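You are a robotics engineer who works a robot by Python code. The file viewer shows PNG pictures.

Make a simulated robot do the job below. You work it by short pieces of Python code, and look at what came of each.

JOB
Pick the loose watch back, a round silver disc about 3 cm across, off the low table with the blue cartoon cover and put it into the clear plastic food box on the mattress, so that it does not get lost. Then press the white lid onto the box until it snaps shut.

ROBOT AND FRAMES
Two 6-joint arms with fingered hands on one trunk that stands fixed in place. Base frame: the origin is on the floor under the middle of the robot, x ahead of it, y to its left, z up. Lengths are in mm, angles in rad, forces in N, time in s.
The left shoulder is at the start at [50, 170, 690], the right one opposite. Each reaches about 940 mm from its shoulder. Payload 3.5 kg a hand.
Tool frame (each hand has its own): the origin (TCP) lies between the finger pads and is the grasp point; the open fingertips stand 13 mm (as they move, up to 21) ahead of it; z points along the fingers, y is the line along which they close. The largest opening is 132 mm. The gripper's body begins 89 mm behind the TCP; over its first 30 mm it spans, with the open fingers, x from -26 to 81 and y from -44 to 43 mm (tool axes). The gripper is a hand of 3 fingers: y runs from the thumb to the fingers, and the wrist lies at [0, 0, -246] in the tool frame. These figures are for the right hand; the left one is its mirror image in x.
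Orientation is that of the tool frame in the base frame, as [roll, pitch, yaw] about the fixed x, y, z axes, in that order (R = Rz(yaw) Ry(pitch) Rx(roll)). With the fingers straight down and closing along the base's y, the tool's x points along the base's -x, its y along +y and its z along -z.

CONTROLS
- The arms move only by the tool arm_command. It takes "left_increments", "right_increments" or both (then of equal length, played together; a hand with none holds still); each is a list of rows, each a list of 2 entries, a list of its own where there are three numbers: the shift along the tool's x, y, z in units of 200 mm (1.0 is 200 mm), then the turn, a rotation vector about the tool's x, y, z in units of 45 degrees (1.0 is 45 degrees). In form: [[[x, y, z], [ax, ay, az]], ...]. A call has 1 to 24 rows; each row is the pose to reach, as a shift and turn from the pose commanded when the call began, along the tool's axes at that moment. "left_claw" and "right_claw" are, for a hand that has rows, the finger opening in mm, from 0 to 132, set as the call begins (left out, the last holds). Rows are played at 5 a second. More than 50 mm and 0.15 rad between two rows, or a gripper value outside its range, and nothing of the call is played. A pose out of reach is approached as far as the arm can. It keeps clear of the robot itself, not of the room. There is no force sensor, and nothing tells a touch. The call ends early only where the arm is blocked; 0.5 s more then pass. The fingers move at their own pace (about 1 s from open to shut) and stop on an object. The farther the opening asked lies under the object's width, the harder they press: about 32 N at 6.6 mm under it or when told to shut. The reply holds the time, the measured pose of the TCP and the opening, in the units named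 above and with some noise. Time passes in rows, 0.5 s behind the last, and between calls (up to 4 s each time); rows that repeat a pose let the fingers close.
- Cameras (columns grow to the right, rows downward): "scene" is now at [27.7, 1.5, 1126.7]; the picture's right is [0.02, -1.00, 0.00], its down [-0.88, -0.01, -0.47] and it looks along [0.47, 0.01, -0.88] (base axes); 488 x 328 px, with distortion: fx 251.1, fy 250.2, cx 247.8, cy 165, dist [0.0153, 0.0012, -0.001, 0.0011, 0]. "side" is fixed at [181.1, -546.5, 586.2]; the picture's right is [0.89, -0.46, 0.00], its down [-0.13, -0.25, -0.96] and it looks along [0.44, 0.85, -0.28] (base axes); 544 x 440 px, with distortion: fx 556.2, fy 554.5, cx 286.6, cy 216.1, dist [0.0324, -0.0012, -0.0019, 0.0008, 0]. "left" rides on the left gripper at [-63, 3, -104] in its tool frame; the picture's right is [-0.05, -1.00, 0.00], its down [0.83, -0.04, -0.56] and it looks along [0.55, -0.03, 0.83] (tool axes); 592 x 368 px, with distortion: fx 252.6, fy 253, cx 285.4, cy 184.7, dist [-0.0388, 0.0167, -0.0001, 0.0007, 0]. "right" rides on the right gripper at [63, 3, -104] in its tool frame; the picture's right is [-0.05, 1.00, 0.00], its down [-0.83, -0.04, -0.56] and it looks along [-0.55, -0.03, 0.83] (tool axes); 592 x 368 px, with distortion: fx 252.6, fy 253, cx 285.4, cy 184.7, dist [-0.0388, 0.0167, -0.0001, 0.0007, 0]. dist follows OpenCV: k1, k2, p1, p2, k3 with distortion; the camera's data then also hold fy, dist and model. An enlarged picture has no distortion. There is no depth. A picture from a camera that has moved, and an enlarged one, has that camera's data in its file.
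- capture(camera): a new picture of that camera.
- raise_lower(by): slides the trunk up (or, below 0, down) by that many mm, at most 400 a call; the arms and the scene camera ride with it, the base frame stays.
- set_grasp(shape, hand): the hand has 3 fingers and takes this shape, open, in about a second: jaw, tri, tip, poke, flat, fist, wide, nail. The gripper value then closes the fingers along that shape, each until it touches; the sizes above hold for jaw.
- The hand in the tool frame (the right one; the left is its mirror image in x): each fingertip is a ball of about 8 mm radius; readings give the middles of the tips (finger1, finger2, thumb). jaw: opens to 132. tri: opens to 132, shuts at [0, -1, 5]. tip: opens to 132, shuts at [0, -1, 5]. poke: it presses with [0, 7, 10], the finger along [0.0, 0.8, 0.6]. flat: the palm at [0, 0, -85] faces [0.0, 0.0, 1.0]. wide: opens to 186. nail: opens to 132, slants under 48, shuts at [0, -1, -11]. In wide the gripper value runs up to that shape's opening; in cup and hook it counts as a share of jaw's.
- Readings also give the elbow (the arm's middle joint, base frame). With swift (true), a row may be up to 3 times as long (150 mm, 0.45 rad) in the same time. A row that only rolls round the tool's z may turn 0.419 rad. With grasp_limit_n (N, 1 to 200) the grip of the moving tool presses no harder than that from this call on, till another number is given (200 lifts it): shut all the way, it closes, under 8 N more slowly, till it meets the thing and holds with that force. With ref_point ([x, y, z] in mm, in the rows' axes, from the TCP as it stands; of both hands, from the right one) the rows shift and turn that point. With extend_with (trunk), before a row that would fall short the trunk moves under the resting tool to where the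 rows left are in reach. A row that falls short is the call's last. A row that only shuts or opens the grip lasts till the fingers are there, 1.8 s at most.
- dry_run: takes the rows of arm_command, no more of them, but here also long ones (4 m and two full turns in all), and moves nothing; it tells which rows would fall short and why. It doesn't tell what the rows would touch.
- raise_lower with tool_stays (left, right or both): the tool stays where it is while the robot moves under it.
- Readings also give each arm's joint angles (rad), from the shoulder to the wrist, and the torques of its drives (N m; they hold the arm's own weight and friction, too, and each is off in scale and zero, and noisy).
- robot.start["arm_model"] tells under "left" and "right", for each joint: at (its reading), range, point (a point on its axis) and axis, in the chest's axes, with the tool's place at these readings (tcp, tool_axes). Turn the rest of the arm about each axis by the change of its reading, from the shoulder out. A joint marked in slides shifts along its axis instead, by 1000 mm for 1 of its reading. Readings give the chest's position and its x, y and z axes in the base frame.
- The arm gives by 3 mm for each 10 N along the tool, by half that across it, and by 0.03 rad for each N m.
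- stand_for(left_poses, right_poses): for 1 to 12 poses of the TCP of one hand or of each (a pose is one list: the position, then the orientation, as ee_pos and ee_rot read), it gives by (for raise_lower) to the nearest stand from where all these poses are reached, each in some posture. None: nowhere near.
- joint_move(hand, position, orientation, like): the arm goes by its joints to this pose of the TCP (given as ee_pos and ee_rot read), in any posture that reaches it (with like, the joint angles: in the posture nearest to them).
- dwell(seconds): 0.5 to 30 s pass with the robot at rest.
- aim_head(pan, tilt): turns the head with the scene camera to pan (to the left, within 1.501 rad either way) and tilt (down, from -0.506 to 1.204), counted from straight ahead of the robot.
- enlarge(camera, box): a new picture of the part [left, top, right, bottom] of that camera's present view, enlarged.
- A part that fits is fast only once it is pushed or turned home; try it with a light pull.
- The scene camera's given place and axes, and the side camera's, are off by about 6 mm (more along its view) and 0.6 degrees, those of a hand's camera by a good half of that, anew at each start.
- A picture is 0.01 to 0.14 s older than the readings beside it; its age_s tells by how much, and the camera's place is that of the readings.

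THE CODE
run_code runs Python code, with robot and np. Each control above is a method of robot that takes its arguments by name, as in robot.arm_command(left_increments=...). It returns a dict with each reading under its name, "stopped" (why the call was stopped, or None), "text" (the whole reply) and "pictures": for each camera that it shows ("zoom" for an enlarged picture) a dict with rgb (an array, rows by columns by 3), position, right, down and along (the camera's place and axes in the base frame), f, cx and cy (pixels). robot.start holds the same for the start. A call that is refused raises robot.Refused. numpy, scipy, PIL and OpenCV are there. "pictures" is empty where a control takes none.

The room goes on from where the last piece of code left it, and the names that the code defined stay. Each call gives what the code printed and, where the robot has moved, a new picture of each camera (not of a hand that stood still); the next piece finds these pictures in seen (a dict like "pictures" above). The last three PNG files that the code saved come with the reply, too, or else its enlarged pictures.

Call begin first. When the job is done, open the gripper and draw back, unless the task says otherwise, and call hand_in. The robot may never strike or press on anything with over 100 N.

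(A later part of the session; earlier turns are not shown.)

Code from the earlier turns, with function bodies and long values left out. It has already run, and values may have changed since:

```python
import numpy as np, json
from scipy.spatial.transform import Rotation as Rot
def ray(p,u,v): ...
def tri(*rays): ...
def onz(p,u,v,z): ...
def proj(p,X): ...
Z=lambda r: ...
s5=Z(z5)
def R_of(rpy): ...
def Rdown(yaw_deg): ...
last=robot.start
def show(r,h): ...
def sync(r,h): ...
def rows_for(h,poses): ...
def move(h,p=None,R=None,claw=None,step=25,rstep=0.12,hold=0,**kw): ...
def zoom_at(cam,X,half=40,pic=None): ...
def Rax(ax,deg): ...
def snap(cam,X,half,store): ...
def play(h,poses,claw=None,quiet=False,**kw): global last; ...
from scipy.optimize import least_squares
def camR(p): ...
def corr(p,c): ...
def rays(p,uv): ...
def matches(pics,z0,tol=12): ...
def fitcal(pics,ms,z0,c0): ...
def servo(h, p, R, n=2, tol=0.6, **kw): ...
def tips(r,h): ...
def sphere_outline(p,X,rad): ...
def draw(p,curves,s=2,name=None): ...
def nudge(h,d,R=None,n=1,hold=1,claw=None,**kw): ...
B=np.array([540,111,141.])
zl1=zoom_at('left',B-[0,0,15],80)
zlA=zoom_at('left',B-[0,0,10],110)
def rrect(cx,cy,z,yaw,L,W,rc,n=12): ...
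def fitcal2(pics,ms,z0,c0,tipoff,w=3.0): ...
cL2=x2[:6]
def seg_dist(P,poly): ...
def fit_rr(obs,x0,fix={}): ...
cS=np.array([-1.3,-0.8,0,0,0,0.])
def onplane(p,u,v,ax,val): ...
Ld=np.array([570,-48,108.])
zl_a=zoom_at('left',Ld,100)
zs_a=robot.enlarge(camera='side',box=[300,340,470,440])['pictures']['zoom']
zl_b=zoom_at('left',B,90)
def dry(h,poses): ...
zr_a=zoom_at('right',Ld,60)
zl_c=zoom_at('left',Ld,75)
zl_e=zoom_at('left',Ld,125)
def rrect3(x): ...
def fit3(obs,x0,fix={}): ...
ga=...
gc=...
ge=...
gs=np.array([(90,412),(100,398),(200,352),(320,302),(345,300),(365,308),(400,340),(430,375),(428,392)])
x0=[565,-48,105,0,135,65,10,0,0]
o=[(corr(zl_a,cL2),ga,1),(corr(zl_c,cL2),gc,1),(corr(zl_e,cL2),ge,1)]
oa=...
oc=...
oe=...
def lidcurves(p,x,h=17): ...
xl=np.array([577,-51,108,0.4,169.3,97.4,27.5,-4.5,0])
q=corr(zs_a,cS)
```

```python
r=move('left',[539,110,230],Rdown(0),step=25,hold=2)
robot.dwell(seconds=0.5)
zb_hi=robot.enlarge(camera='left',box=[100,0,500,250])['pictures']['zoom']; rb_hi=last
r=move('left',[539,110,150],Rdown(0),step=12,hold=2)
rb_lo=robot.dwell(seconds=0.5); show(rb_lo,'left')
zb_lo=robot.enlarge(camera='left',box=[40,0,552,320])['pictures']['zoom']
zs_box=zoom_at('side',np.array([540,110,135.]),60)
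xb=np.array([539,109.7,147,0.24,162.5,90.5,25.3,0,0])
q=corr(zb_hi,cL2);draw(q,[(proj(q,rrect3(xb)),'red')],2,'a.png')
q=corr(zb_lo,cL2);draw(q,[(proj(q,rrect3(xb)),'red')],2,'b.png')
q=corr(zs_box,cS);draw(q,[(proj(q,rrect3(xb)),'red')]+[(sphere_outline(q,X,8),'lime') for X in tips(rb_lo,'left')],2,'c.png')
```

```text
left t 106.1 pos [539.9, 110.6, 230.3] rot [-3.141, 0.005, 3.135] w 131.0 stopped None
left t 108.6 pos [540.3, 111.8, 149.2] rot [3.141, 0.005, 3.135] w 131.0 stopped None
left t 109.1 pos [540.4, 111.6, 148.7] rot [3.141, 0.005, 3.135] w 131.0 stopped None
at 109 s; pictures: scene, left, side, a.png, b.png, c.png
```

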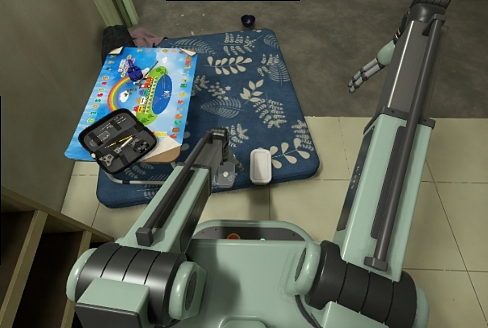

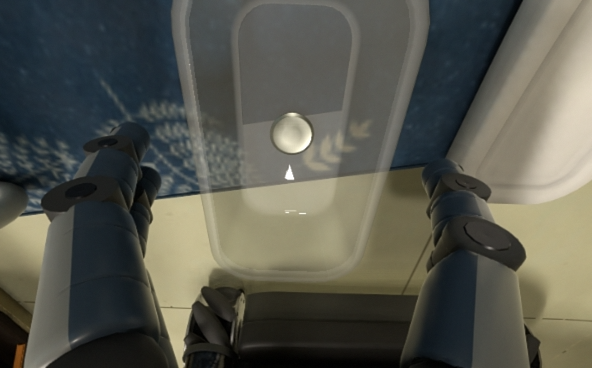

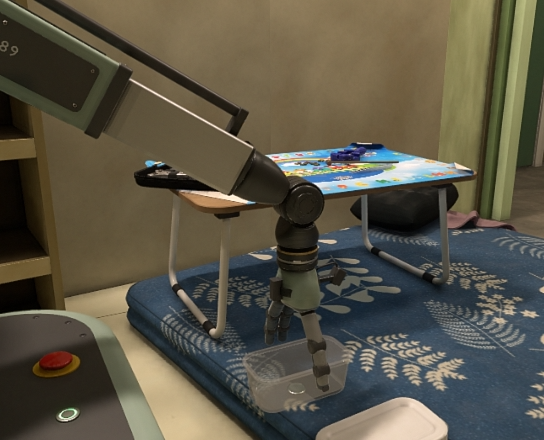

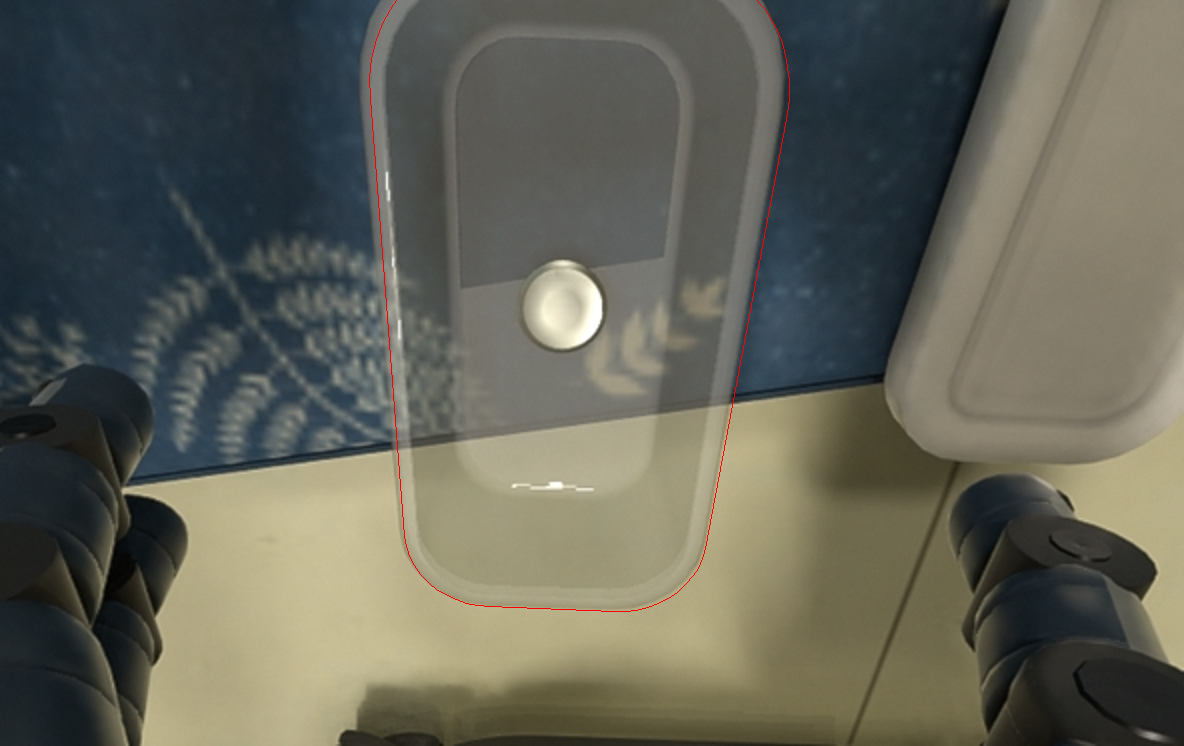

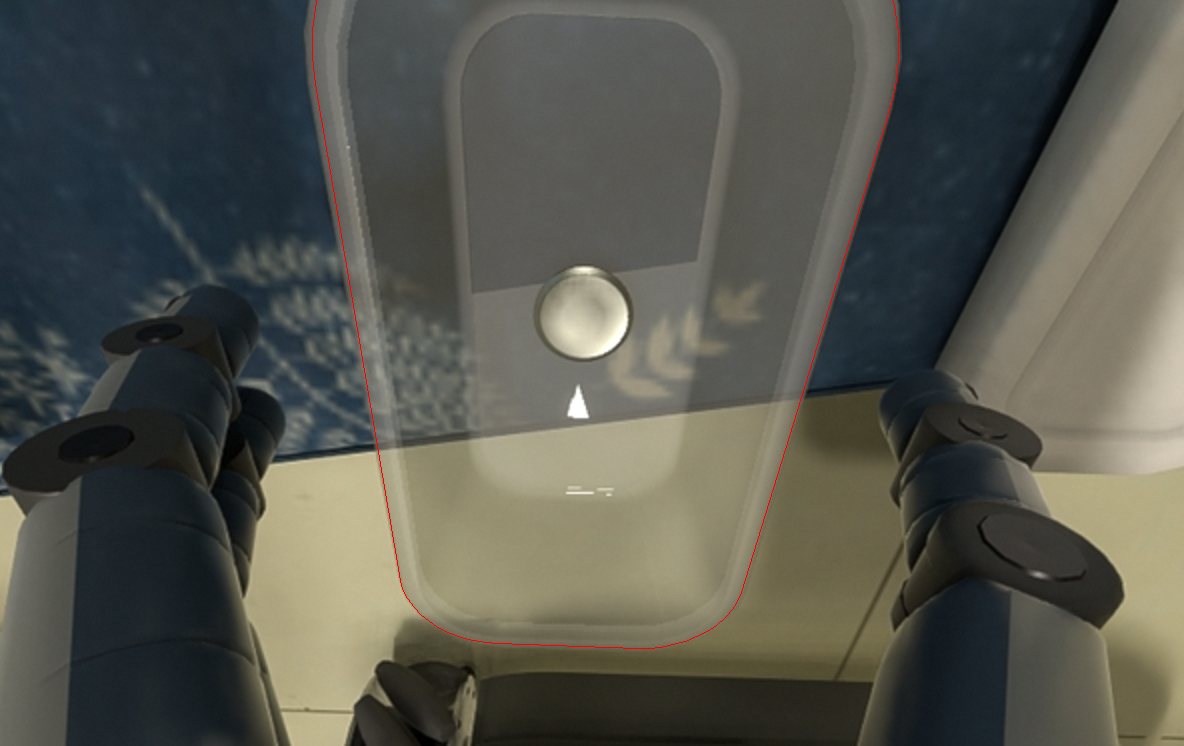

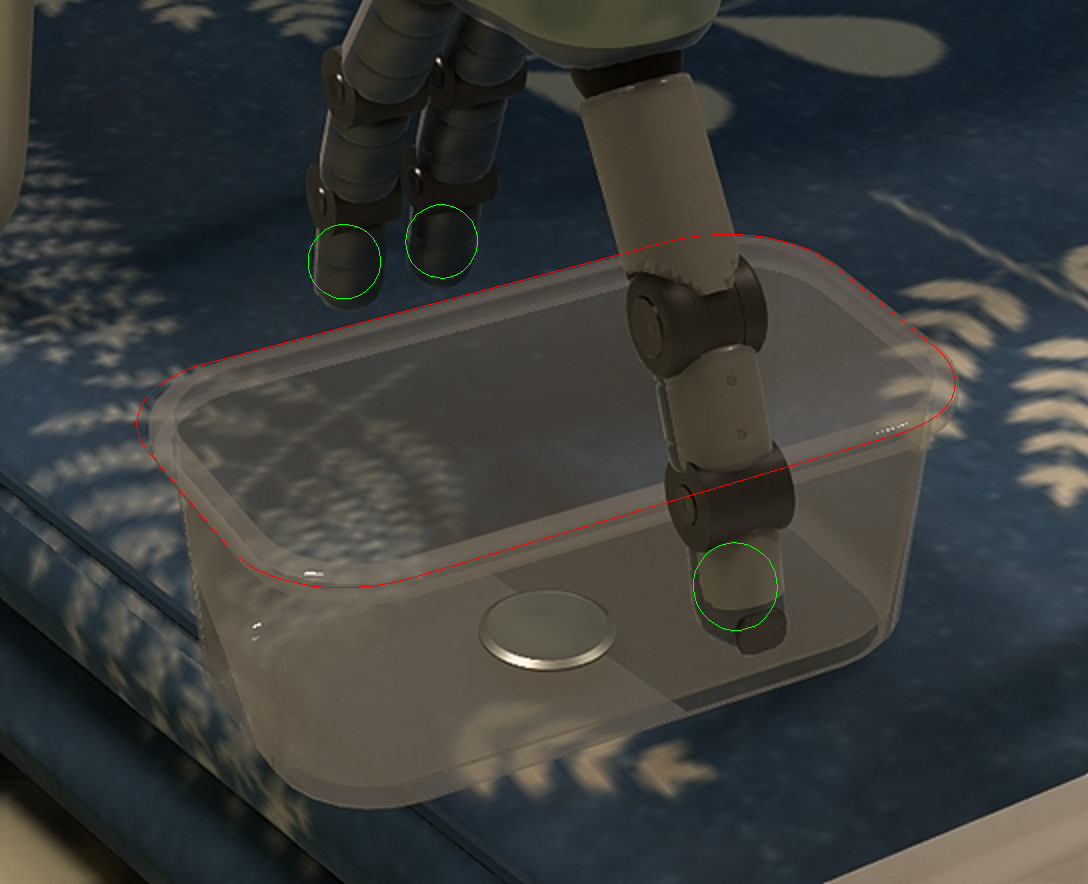

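```python
from scipy.ndimage import map_coordinates,gaussian_filter
def snap_edges(p,poly3,rng_mm=2.0,step_mm=5,thr=2.0,mask=None):
    g=gaussian_filter(p['rgb'].astype(float),(0.8,0.8,0))
    s=np.r_[0,np.cumsum(np.linalg.norm(np.diff(poly3,axis=0),axis=1))]
    ss=np.arange(0,s[-1]-1,step_mm)
    f=lambda ss:np.stack([np.interp(ss,s,poly3[:,k]) for k in range(3)],1)
    P=f(ss);uv=proj(p,P);uv2=proj(p,f(ss+0.5));out=[]
    H,W=g.shape[:2]
    for X,a,b in zip(P,uv,uv2):
        if not(4<a[0]<W-5 and 4<a[1]<H-5):continue
        if mask is not None and not mask(X,a):continue
        tv=(b-a)/np.linalg.norm(b-a);nv=np.array([-tv[1],tv[0]])
        rp=rng_mm*p['f']/((X-p['position'])@p['along'])
        k=np.arange(-rp,rp+.01,0.25)
        prof=np.mean([np.stack([map_coordinates(g[...,c],[(a+w*tv)[1]+k*nv[1],(a+w*tv)[0]+k*nv[0]],order=1,mode='nearest') for c in range(3)],1) for w in(-2,-1,0,1,2)],0)
        d=np.linalg.norm(np.gradient(prof,k,axis=0),axis=1);i=d.argmax()
        if 0<i<len(k)-1 and d[i]>thr: out.append(a+k[i]*nv)
    return np.array(out)
def fit3(obs,x0,fix={}):
    free=[i for i in range(9) if i not in fix]
    def full(y):
        x=np.array(x0,float);x[free]=y
        for k,v in fix.items():x[k]=v
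        return x
    def res(y):
        x=full(y);poly=rrect3(x);rr=[]
        for p,pts,w in obs:
            sc=np.linalg.norm(np.array(p['position'])-x[:3])/p['f']
            rr.append(seg_dist(np.array(pts,float),proj(p,poly))*sc*w)
        return np.concatenate(rr)
    s=least_squares(res,np.array(x0,float)[free],loss='soft_l1',f_scale=0.4)
    print('fit',full(s.x),'med',np.median(np.abs(s.fun)),len(s.fun));return full(s.x)
qs=[corr(p,cL2) for p in (zb_hi,zb_lo,zl_b,zl1,zlA)]
ob=[(q,snap_edges(q,rrect3(xb),2.2),1) for q in qs]
xb2=fit3(ob,xb,{7:0,8:0}); fit3(ob,xb); 
for o in ob: fit3([o],xb2,{2:xb2[2],4:xb2[4],5:xb2[5],6:xb2[6],7:0,8:0})
r=move('left',[539,110,200],Rdown(0),step=15)
Rl=Rax('y',-4.3)@Rdown(0.5)
r=move('left',[577,-51,190],Rl,step=25,hold=1)
r=move('left',[577,-51,125],Rl,step=12,hold=2,claw=122)
rl=robot.dwell(seconds=0.5);show(rl,'left')
zl_f=robot.enlarge(camera='left',box=[40,0,552,320])['pictures']['zoom']
q=corr(zl_f,cL2);draw(q,lidcurves(q,xl),2,'a.png')
```

```text
fit [538.81 110.22 147.3    0.38 162.81  90.91  26.47   0.     0.  ] med 0.5018445041579345 382
fit [538.42 110.11 147.73   0.29 162.69  90.64  26.38  -0.71   0.16] med 0.4040056130039079 382
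fit [539.99 111.01 147.3    0.61 162.81  90.91  26.47   0.     0.  ] med 0.20945429949466238 71
fit [539.04 110.03 147.3    0.27 162.81  90.91  26.47   0.     0.  ] med 0.16185920666860942 74
fit [538.26 111.01 147.3    0.85 162.81  90.91  26.47   0.     0.  ] med 0.5431175373164844 69
fit [538.74 110.24 147.3    0.35 162.81  90.91  26.47   0.     0.  ] med 0.11582255924636217 92
fit [539.22 108.97 147.3    0.41 162.81  90.91  26.47   0.     0.  ] med 0.27070189605524675 76
left t 110.4 pos [539.0, 109.3, 199.4] rot [3.141, 0.005, 3.135] w 131.0 stopped None
left t 112.4 pos [575.6, -52.2, 190.0] rot [3.14, 0.076, -3.137] w 131.0 stopped None
left t 114.2 pos [576.4, -50.5, 123.8] rot [3.141, 0.076, -3.137] w 121.9 stopped None
left t 114.7 pos [576.4, -50.7, 124.2] rot [3.141, 0.076, -3.137] w 122.1 stopped None
at 115 s; pictures: scene, left, side, a.png
```

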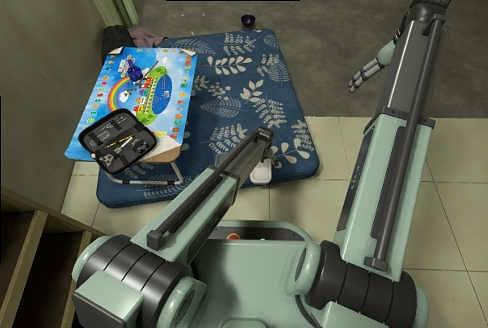

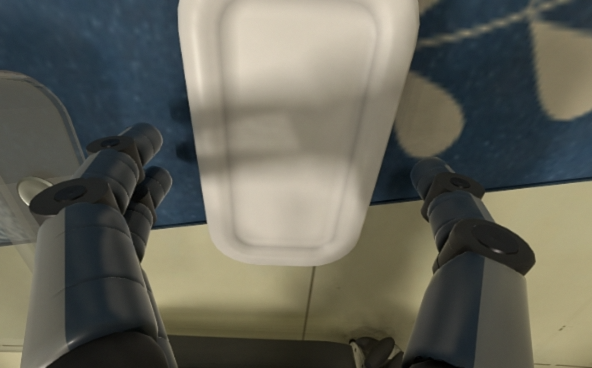

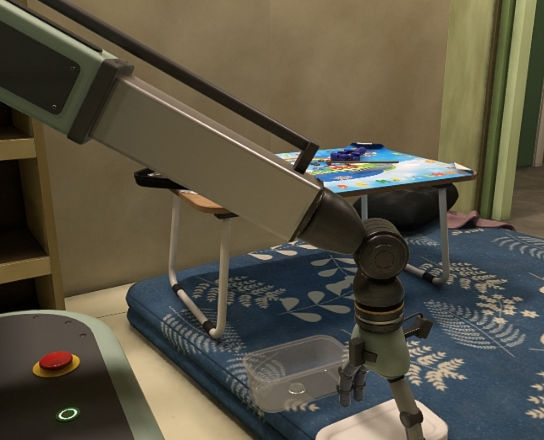

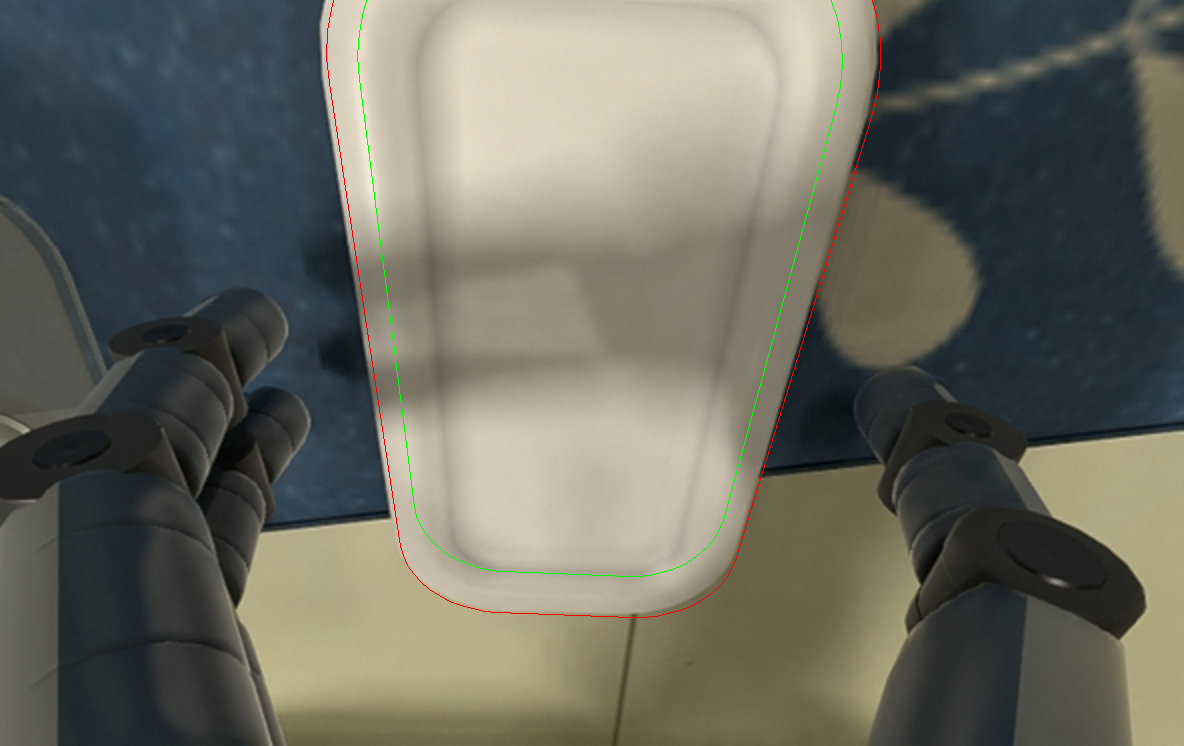

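```python
print(rl['left_fingertips'])
r=nudge('left',[0,0,5],hold=3,claw=96,grasp_limit_n=12); print(r['left_fingertips'])
r=nudge('left',[0,0,0],hold=3,claw=112); print(r['left_fingertips'])
```

```text
[[-11.7, 68.8, 6.1], [11.9, 68.6, 5.5], [0.2, -69.5, 3.9]]
cmd [577. -51. 130.] pos [577.9, -51.0, 130.4] rot [3.141, 0.076, -3.137] w 91.9 tq [0.27, 16.88, 0.45, -9.11, -0.07, 0.09, -0.04] None
[[-12.5, 54.1, 5.9], [11.2, 51.7, 5.1], [-0.4, -53.3, 4.4]]
cmd [577. -51. 130.] pos [577.8, -51.0, 130.4] rot [3.141, 0.076, -3.137] w 110.1 tq [0.25, 16.7, 0.64, -9.3, -0.12, 0.08, 0.01] None
[[-12.0, 62.9, 5.0], [11.1, 64.0, 5.1], [0.2, -64.6, 3.1]]
at 118 s; pictures: scene, left, side
```

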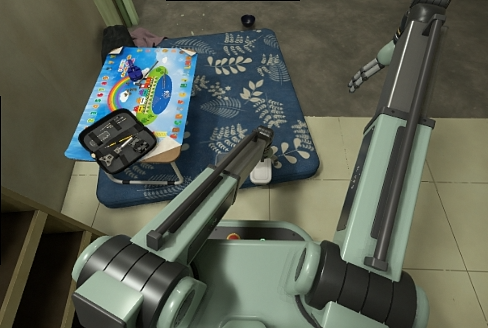

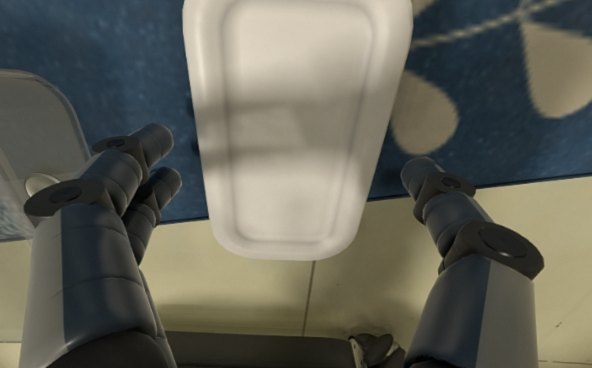

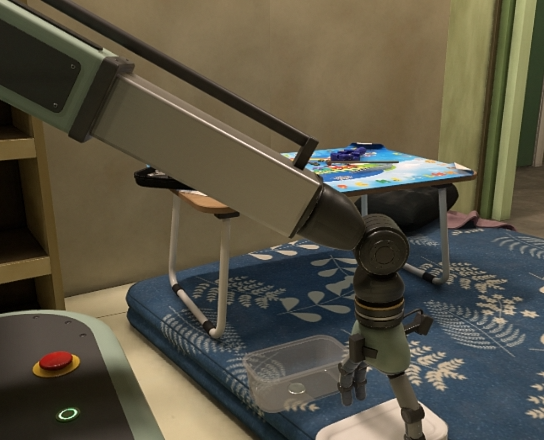

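```python
r=nudge('left',[-0.5,0.6,-20],n=4,hold=1)
r=nudge('left',[0,0,-5.5],n=2,hold=2)
zl_g=robot.enlarge(camera='left',box=[40,0,552,320])['pictures']['zoom']
r=nudge('left',[0,0,0],hold=8,claw=80,grasp_limit_n=12); print(r['left_fingertips'])
zl_h=robot.enlarge(camera='left',box=[40,0,552,320])['pictures']['zoom']
zs_h=robot.enlarge(camera='side',box=[300,340,470,440])['pictures']['zoom']
```

```text
cmd [576.5 -50.4 110. ] pos [575.4, -50.2, 111.1] rot [3.141, 0.076, -3.137] w 110.1 tq [0.63, 16.27, 0.9, -9.87, -0.07, 0.2, -0.03] None
cmd [576.5 -50.4 104.5] pos [577.0, -50.2, 105.4] rot [3.141, 0.076, -3.137] w 110.1 tq [0.59, 16.32, 0.58, -10.06, -0.08, 0.15, -0.01] None
cmd [576.5 -50.4 104.5] pos [577.1, -50.0, 105.8] rot [3.14, 0.076, -3.137] w 91.4 tq [0.39, 16.11, 0.55, -9.48, 0.05, 0.18, 0.02] None
[[-11.7, 53.5, 4.9], [12.3, 54.1, 5.2], [-0.5, -55.4, 4.1]]
at 122 s; pictures: scene, left, side, 227_zoom.png, 229_zoom.png, 230_zoom.png
```

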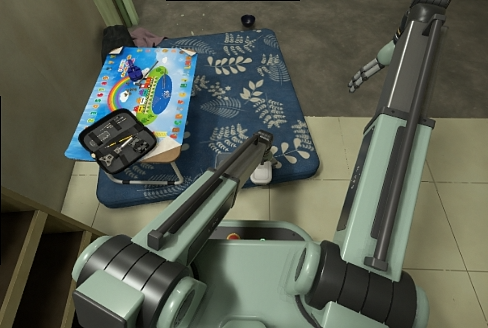

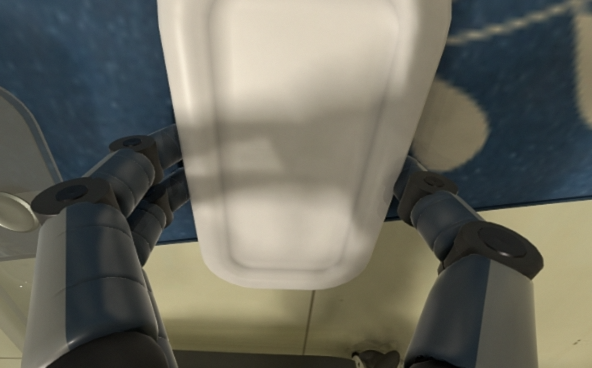

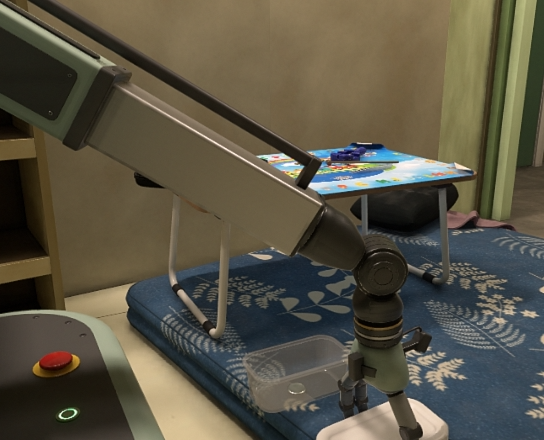

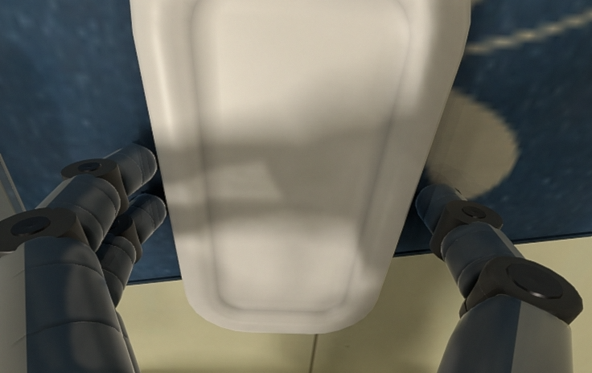

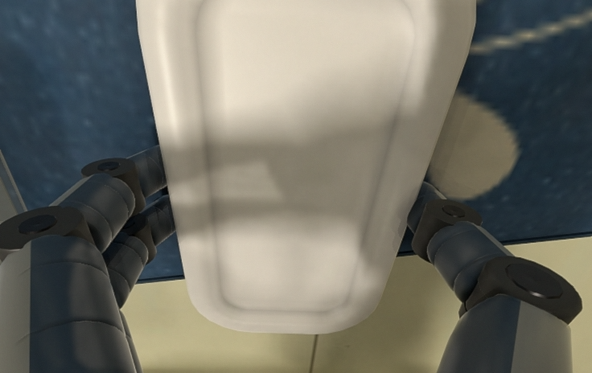

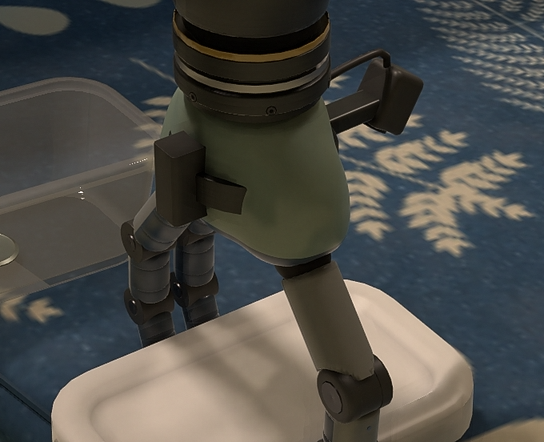

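```python
r=nudge('left',[0,0,25],n=5,hold=1); print(r['left_fingertips'])
zl_i=robot.enlarge(camera='left',box=[40,0,552,320])['pictures']['zoom']
r=move('left',[570,-50,215],Rdown(0.5),step=12,hold=2)
rh=robot.dwell(seconds=0.5);show(rh,'left');print(rh['left_fingertips'])
zl_j=robot.enlarge(camera='left',box=[40,0,552,320])['pictures']['zoom']
zs_j=zoom_at('side',np.array([570,-50,215.]),65)
def lid_from(r,off):
    # off: lid pose relative to the tool, in base-like axes of a level hand [dx,dy,dz,yaw,pitch,roll]
    Rh=R_of(r['left_ee_rot'])@np.diag([-1.,1,-1]); c=np.array(r['left_ee_pos'])+Rh@np.array(off[:3])
    e=Rot.from_matrix(Rh@Rot.from_euler('xyz',[off[5],off[4],off[3]],degrees=True).as_matrix()).as_euler('xyz',degrees=True)
    return np.array([*c,e[2],168.5,96.8,27.5,e[1],e[0]])
xh=lid_from(rh,[0,-0.7,2.5,0,0,0])
q=corr(zl_j,cL2);draw(q,lidcurves(q,xh,15),2,'a.png')
q=corr(zs_j,cS);draw(q,lidcurves(q,xh,15),2,'b.png')
```

```text
cmd [576.5 -50.4 129.5] pos [575.8, -49.2, 128.1] rot [3.141, 0.076, -3.137] w 90.9 tq [-0.04, 17.8, 0.66, -9.76, -0.12, 0.09, 0.0] None
[[-11.7, 53.5, 4.9], [12.3, 54.1, 5.2], [-0.5, -55.4, 4.1]]
left t 125.9 pos [571.2, -49.8, 213.9] rot [3.141, 0.001, -3.138] w 90.8 stopped None
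left t 126.4 pos [571.3, -49.9, 213.9] rot [3.141, 0.001, -3.136] w 90.8 stopped None
[[-11.7, 53.5, 4.9], [12.3, 54.1, 5.2], [-0.5, -55.4, 4.1]]
at 126 s; pictures: scene, left, side, a.png, b.png
```

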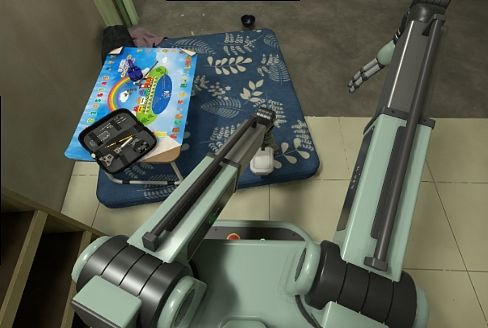

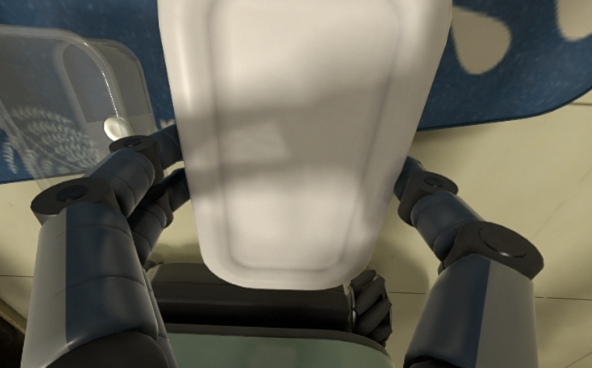

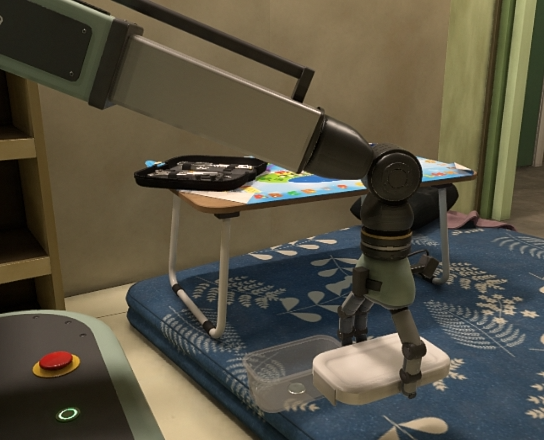

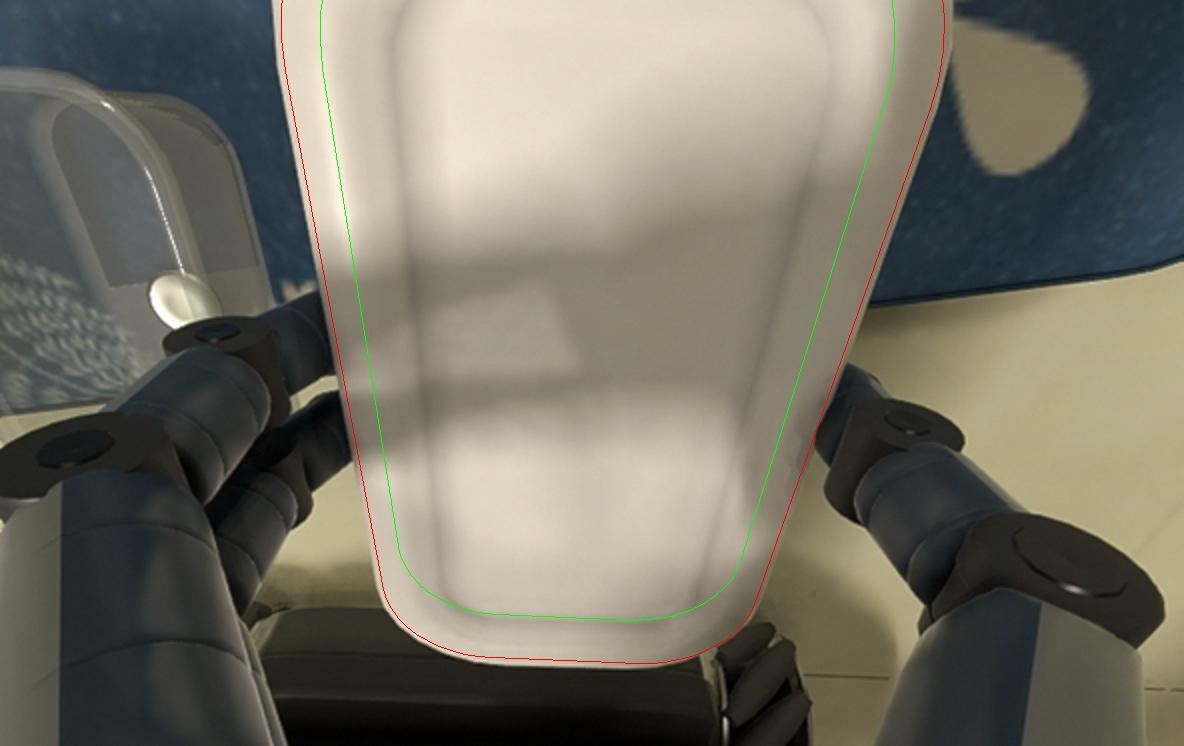

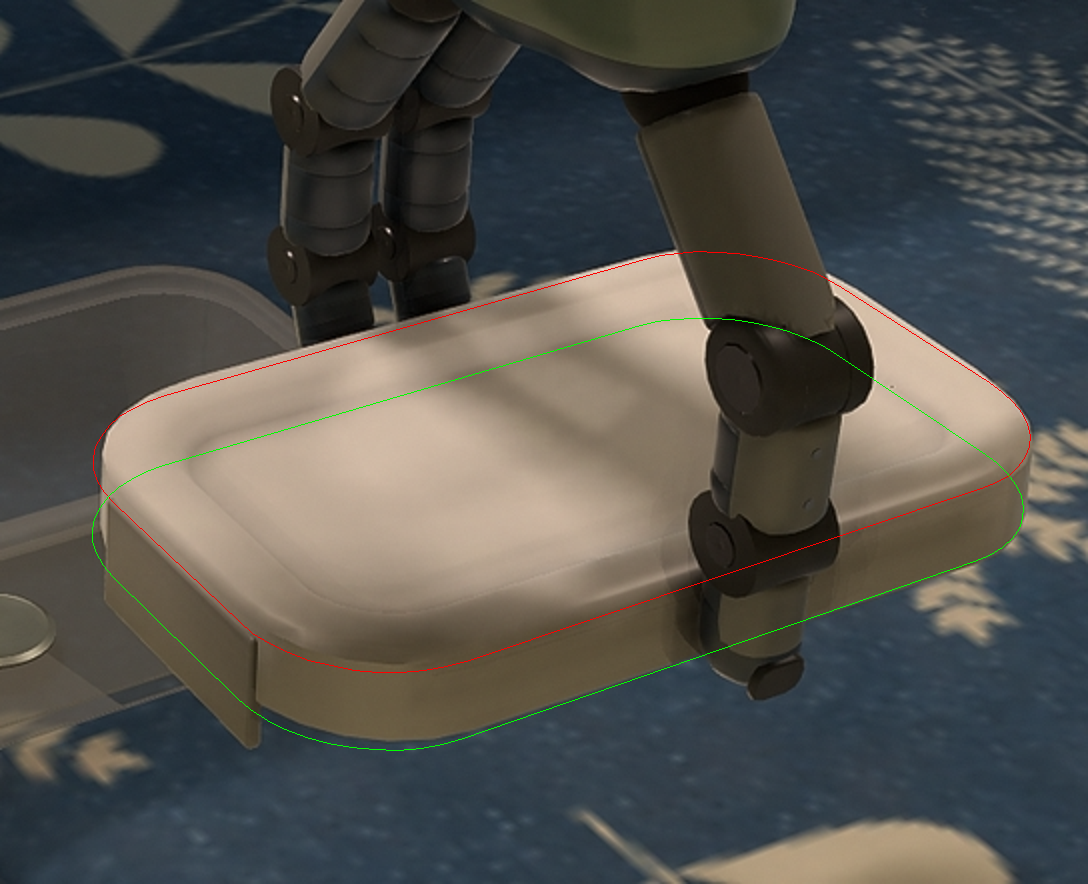

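```python
qa=corr(zl_j,cL2);qb=corr(zs_j,cS)
mk=lambda X,a: not(abs(X[0]-xh[0])<28)
ea=snap_edges(qa,rrect3(xh),2.5,4,mask=mk)
far=lambda X,a: (X[1]>xh[1]+20 and abs(X[0]-xh[0])>28 and X[0]<xh[0]+45) or (X[0]>xh[0]+70 and X[1]<xh[1]+10 and X[1]>xh[1]-38)
eb=snap_edges(qb,rrect3(xh),2.5,4,mask=far)
xa=fit3([(qa,ea,1)],xh,{4:168.5,5:96.8,6:27.5,7:0,8:0})
xa=fit3([(qa,ea,1)],xh,{4:168.5,5:96.8,6:27.5,8:0})
xa2=fit3([(qa,ea,1),(qb,eb,1)],xh,{6:27.5})
xbt=xh.copy();xbt[2]-=14
near=lambda X,a: X[1]<xh[1]-25 and abs(X[0]-xh[0]-3)>22
ec=snap_edges(qb,rrect3(xbt),3,4,mask=near)
xc=fit3([(qb,ec,1)],xbt,{1:xa2[1],3:xa2[3],5:96,6:27,8:0})
print('hand',xh)
r=move('left',[539,110,215],Rdown(0.3),step=15,hold=1)
r=move('left',[539,110,190],Rdown(0.3),step=10,hold=2)
rh2=robot.dwell(seconds=0.5);show(rh2,'left')
zs_k=zoom_at('side',np.array([539,110,160.]),52)
zc_k=zoom_at('scene',np.array([520,110,165.]),27)
q=corr(zs_k,cS);draw(q,[(proj(q,rrect3(xb2)),'red')],2,'a.png');draw(zc_k,[],2,'b.png')
```

```text
fit [572.44 -50.3  218.56   0.27 168.5   96.8   27.5    0.     0.  ] med 0.17765307077169318 66
fit [572.37 -50.3  218.56   0.27 168.5   96.8   27.5   -0.03   0.  ] med 0.17530586598511017 66
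fit [571.55 -50.42 217.99   0.3  167.22  97.46  27.5    0.06   0.01] med 0.18397330962798258 101
fit [573.01 -50.42 201.18   0.3  167.95  96.    27.     0.76   0.  ] med 0.11640520564396763 36
hand [571.3  -50.6  216.4    0.32 168.5   96.8   27.5   -0.06   0.03]
left t 129.1 pos [537.8, 110.3, 214.9] rot [-3.14, 0.001, -3.138] w 90.8 stopped None
left t 130.4 pos [537.8, 110.1, 189.1] rot [3.141, 0.001, -3.136] w 90.8 stopped None
left t 130.9 pos [538.0, 110.1, 189.3] rot [3.141, 0.001, -3.136] w 90.8 stopped None
at 131 s; pictures: scene, left, side, a.png, b.png
```

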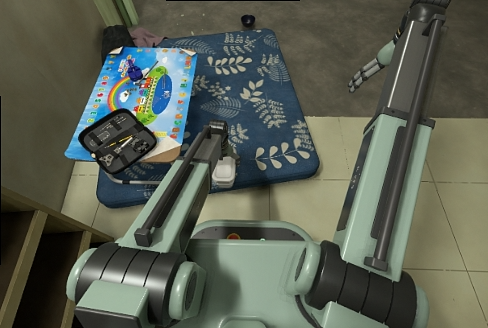

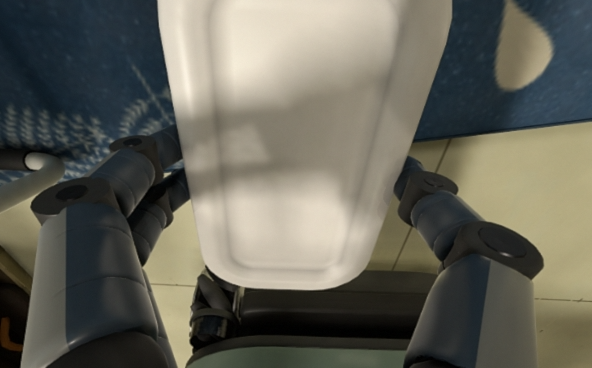

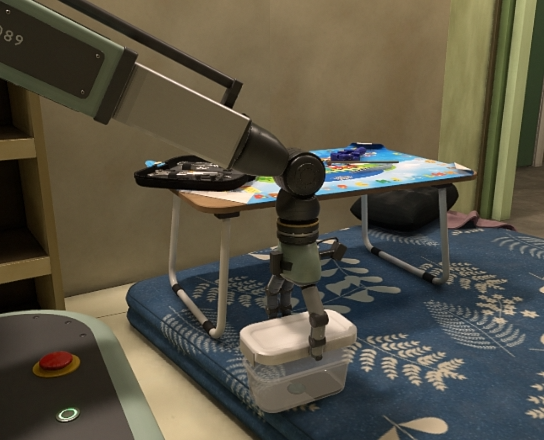

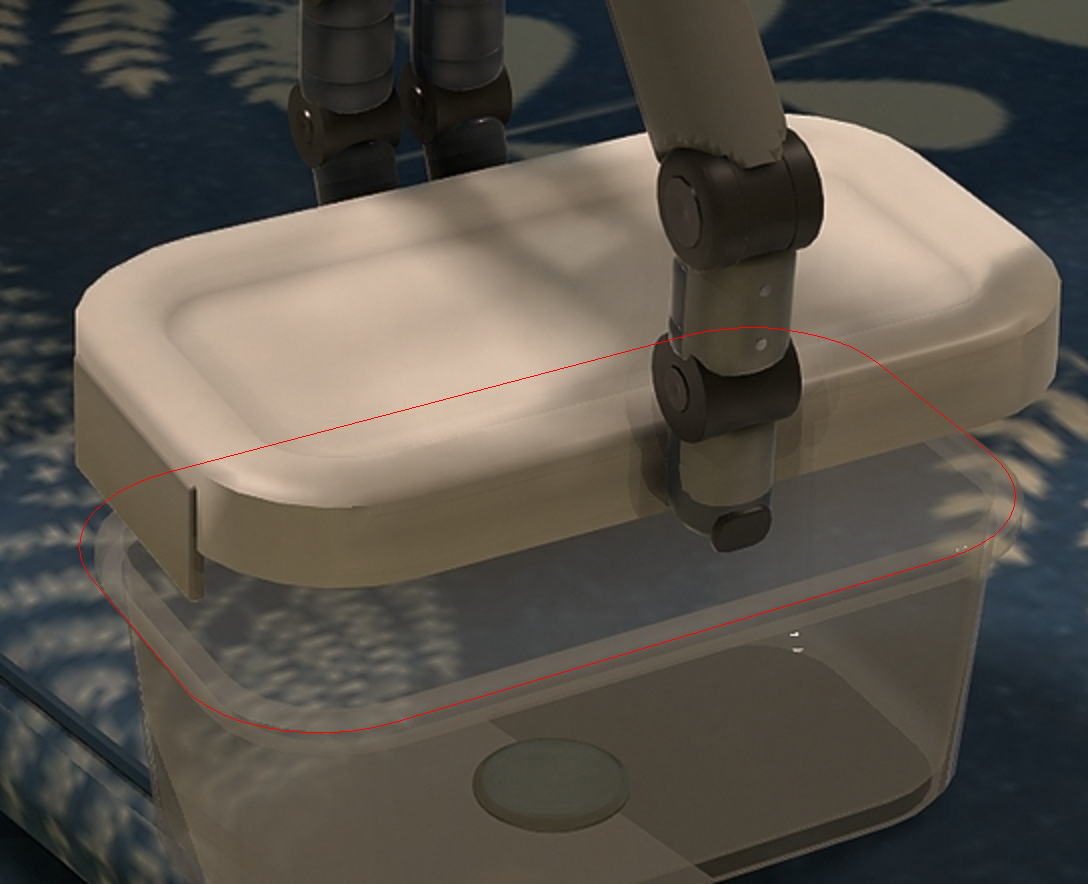

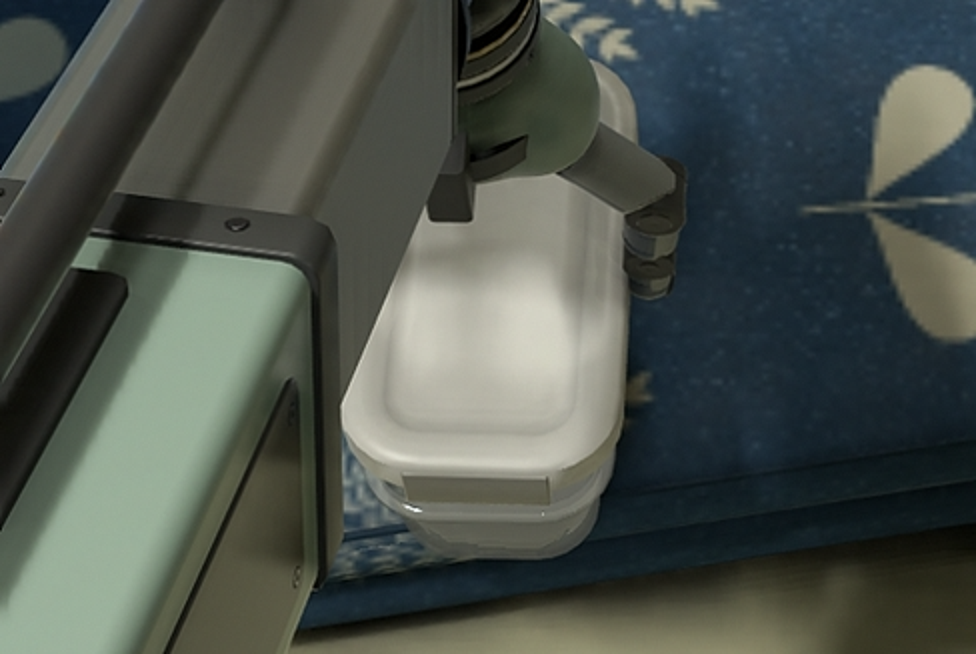

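```python
r=nudge('left',[0.3,0.3,-16],n=3,hold=2)
rh2=robot.dwell(seconds=0.5);show(rh2,'left')
zs_k=zoom_at('side',np.array([539,110,150.]),50)
zs_l=zoom_at('side',np.array([462,110,152.]),30)
zs_r=zoom_at('side',np.array([605,75,152.]),30)
zc_k=zoom_at('scene',np.array([500,110,155.]),27)
def lidpose(r):
    x=lid_from(r,[1.0,-0.45,-12.7,0,0,0]);x[4:7]=[167,96,27];return x
xk=lidpose(rh2);print(xk,xb2)
for nm,p in (('a',zs_l),('b',zs_r)):
    q=corr(p,cS);draw(q,[(proj(q,rrect3(xb2)),'red'),(proj(q,rrect3(xk)),'lime')],2,nm+'.png')
q=zc_k;draw(q,[(proj(q,rrect3(xb2)),'red'),(proj(q,rrect3(xk)),'lime')],3,'c.png')
```

```text
cmd [539.3 110.3 174. ] pos [539.8, 110.1, 171.9] rot [3.141, 0.001, -3.136] w 90.8 tq [0.49, 14.2, 0.77, -9.4, -0.07, 0.13, 0.04] None
left t 132.6 pos [539.7, 110.1, 171.8] rot [3.141, 0.001, -3.136] w 90.8 stopped None
[540.72 109.66 159.1    0.32 167.    96.    27.    -0.06   0.03] [538.81 110.22 147.3    0.38 162.81  90.91  26.47   0.     0.  ]
at 133 s; pictures: scene, left, side, a.png, b.png, c.png
```

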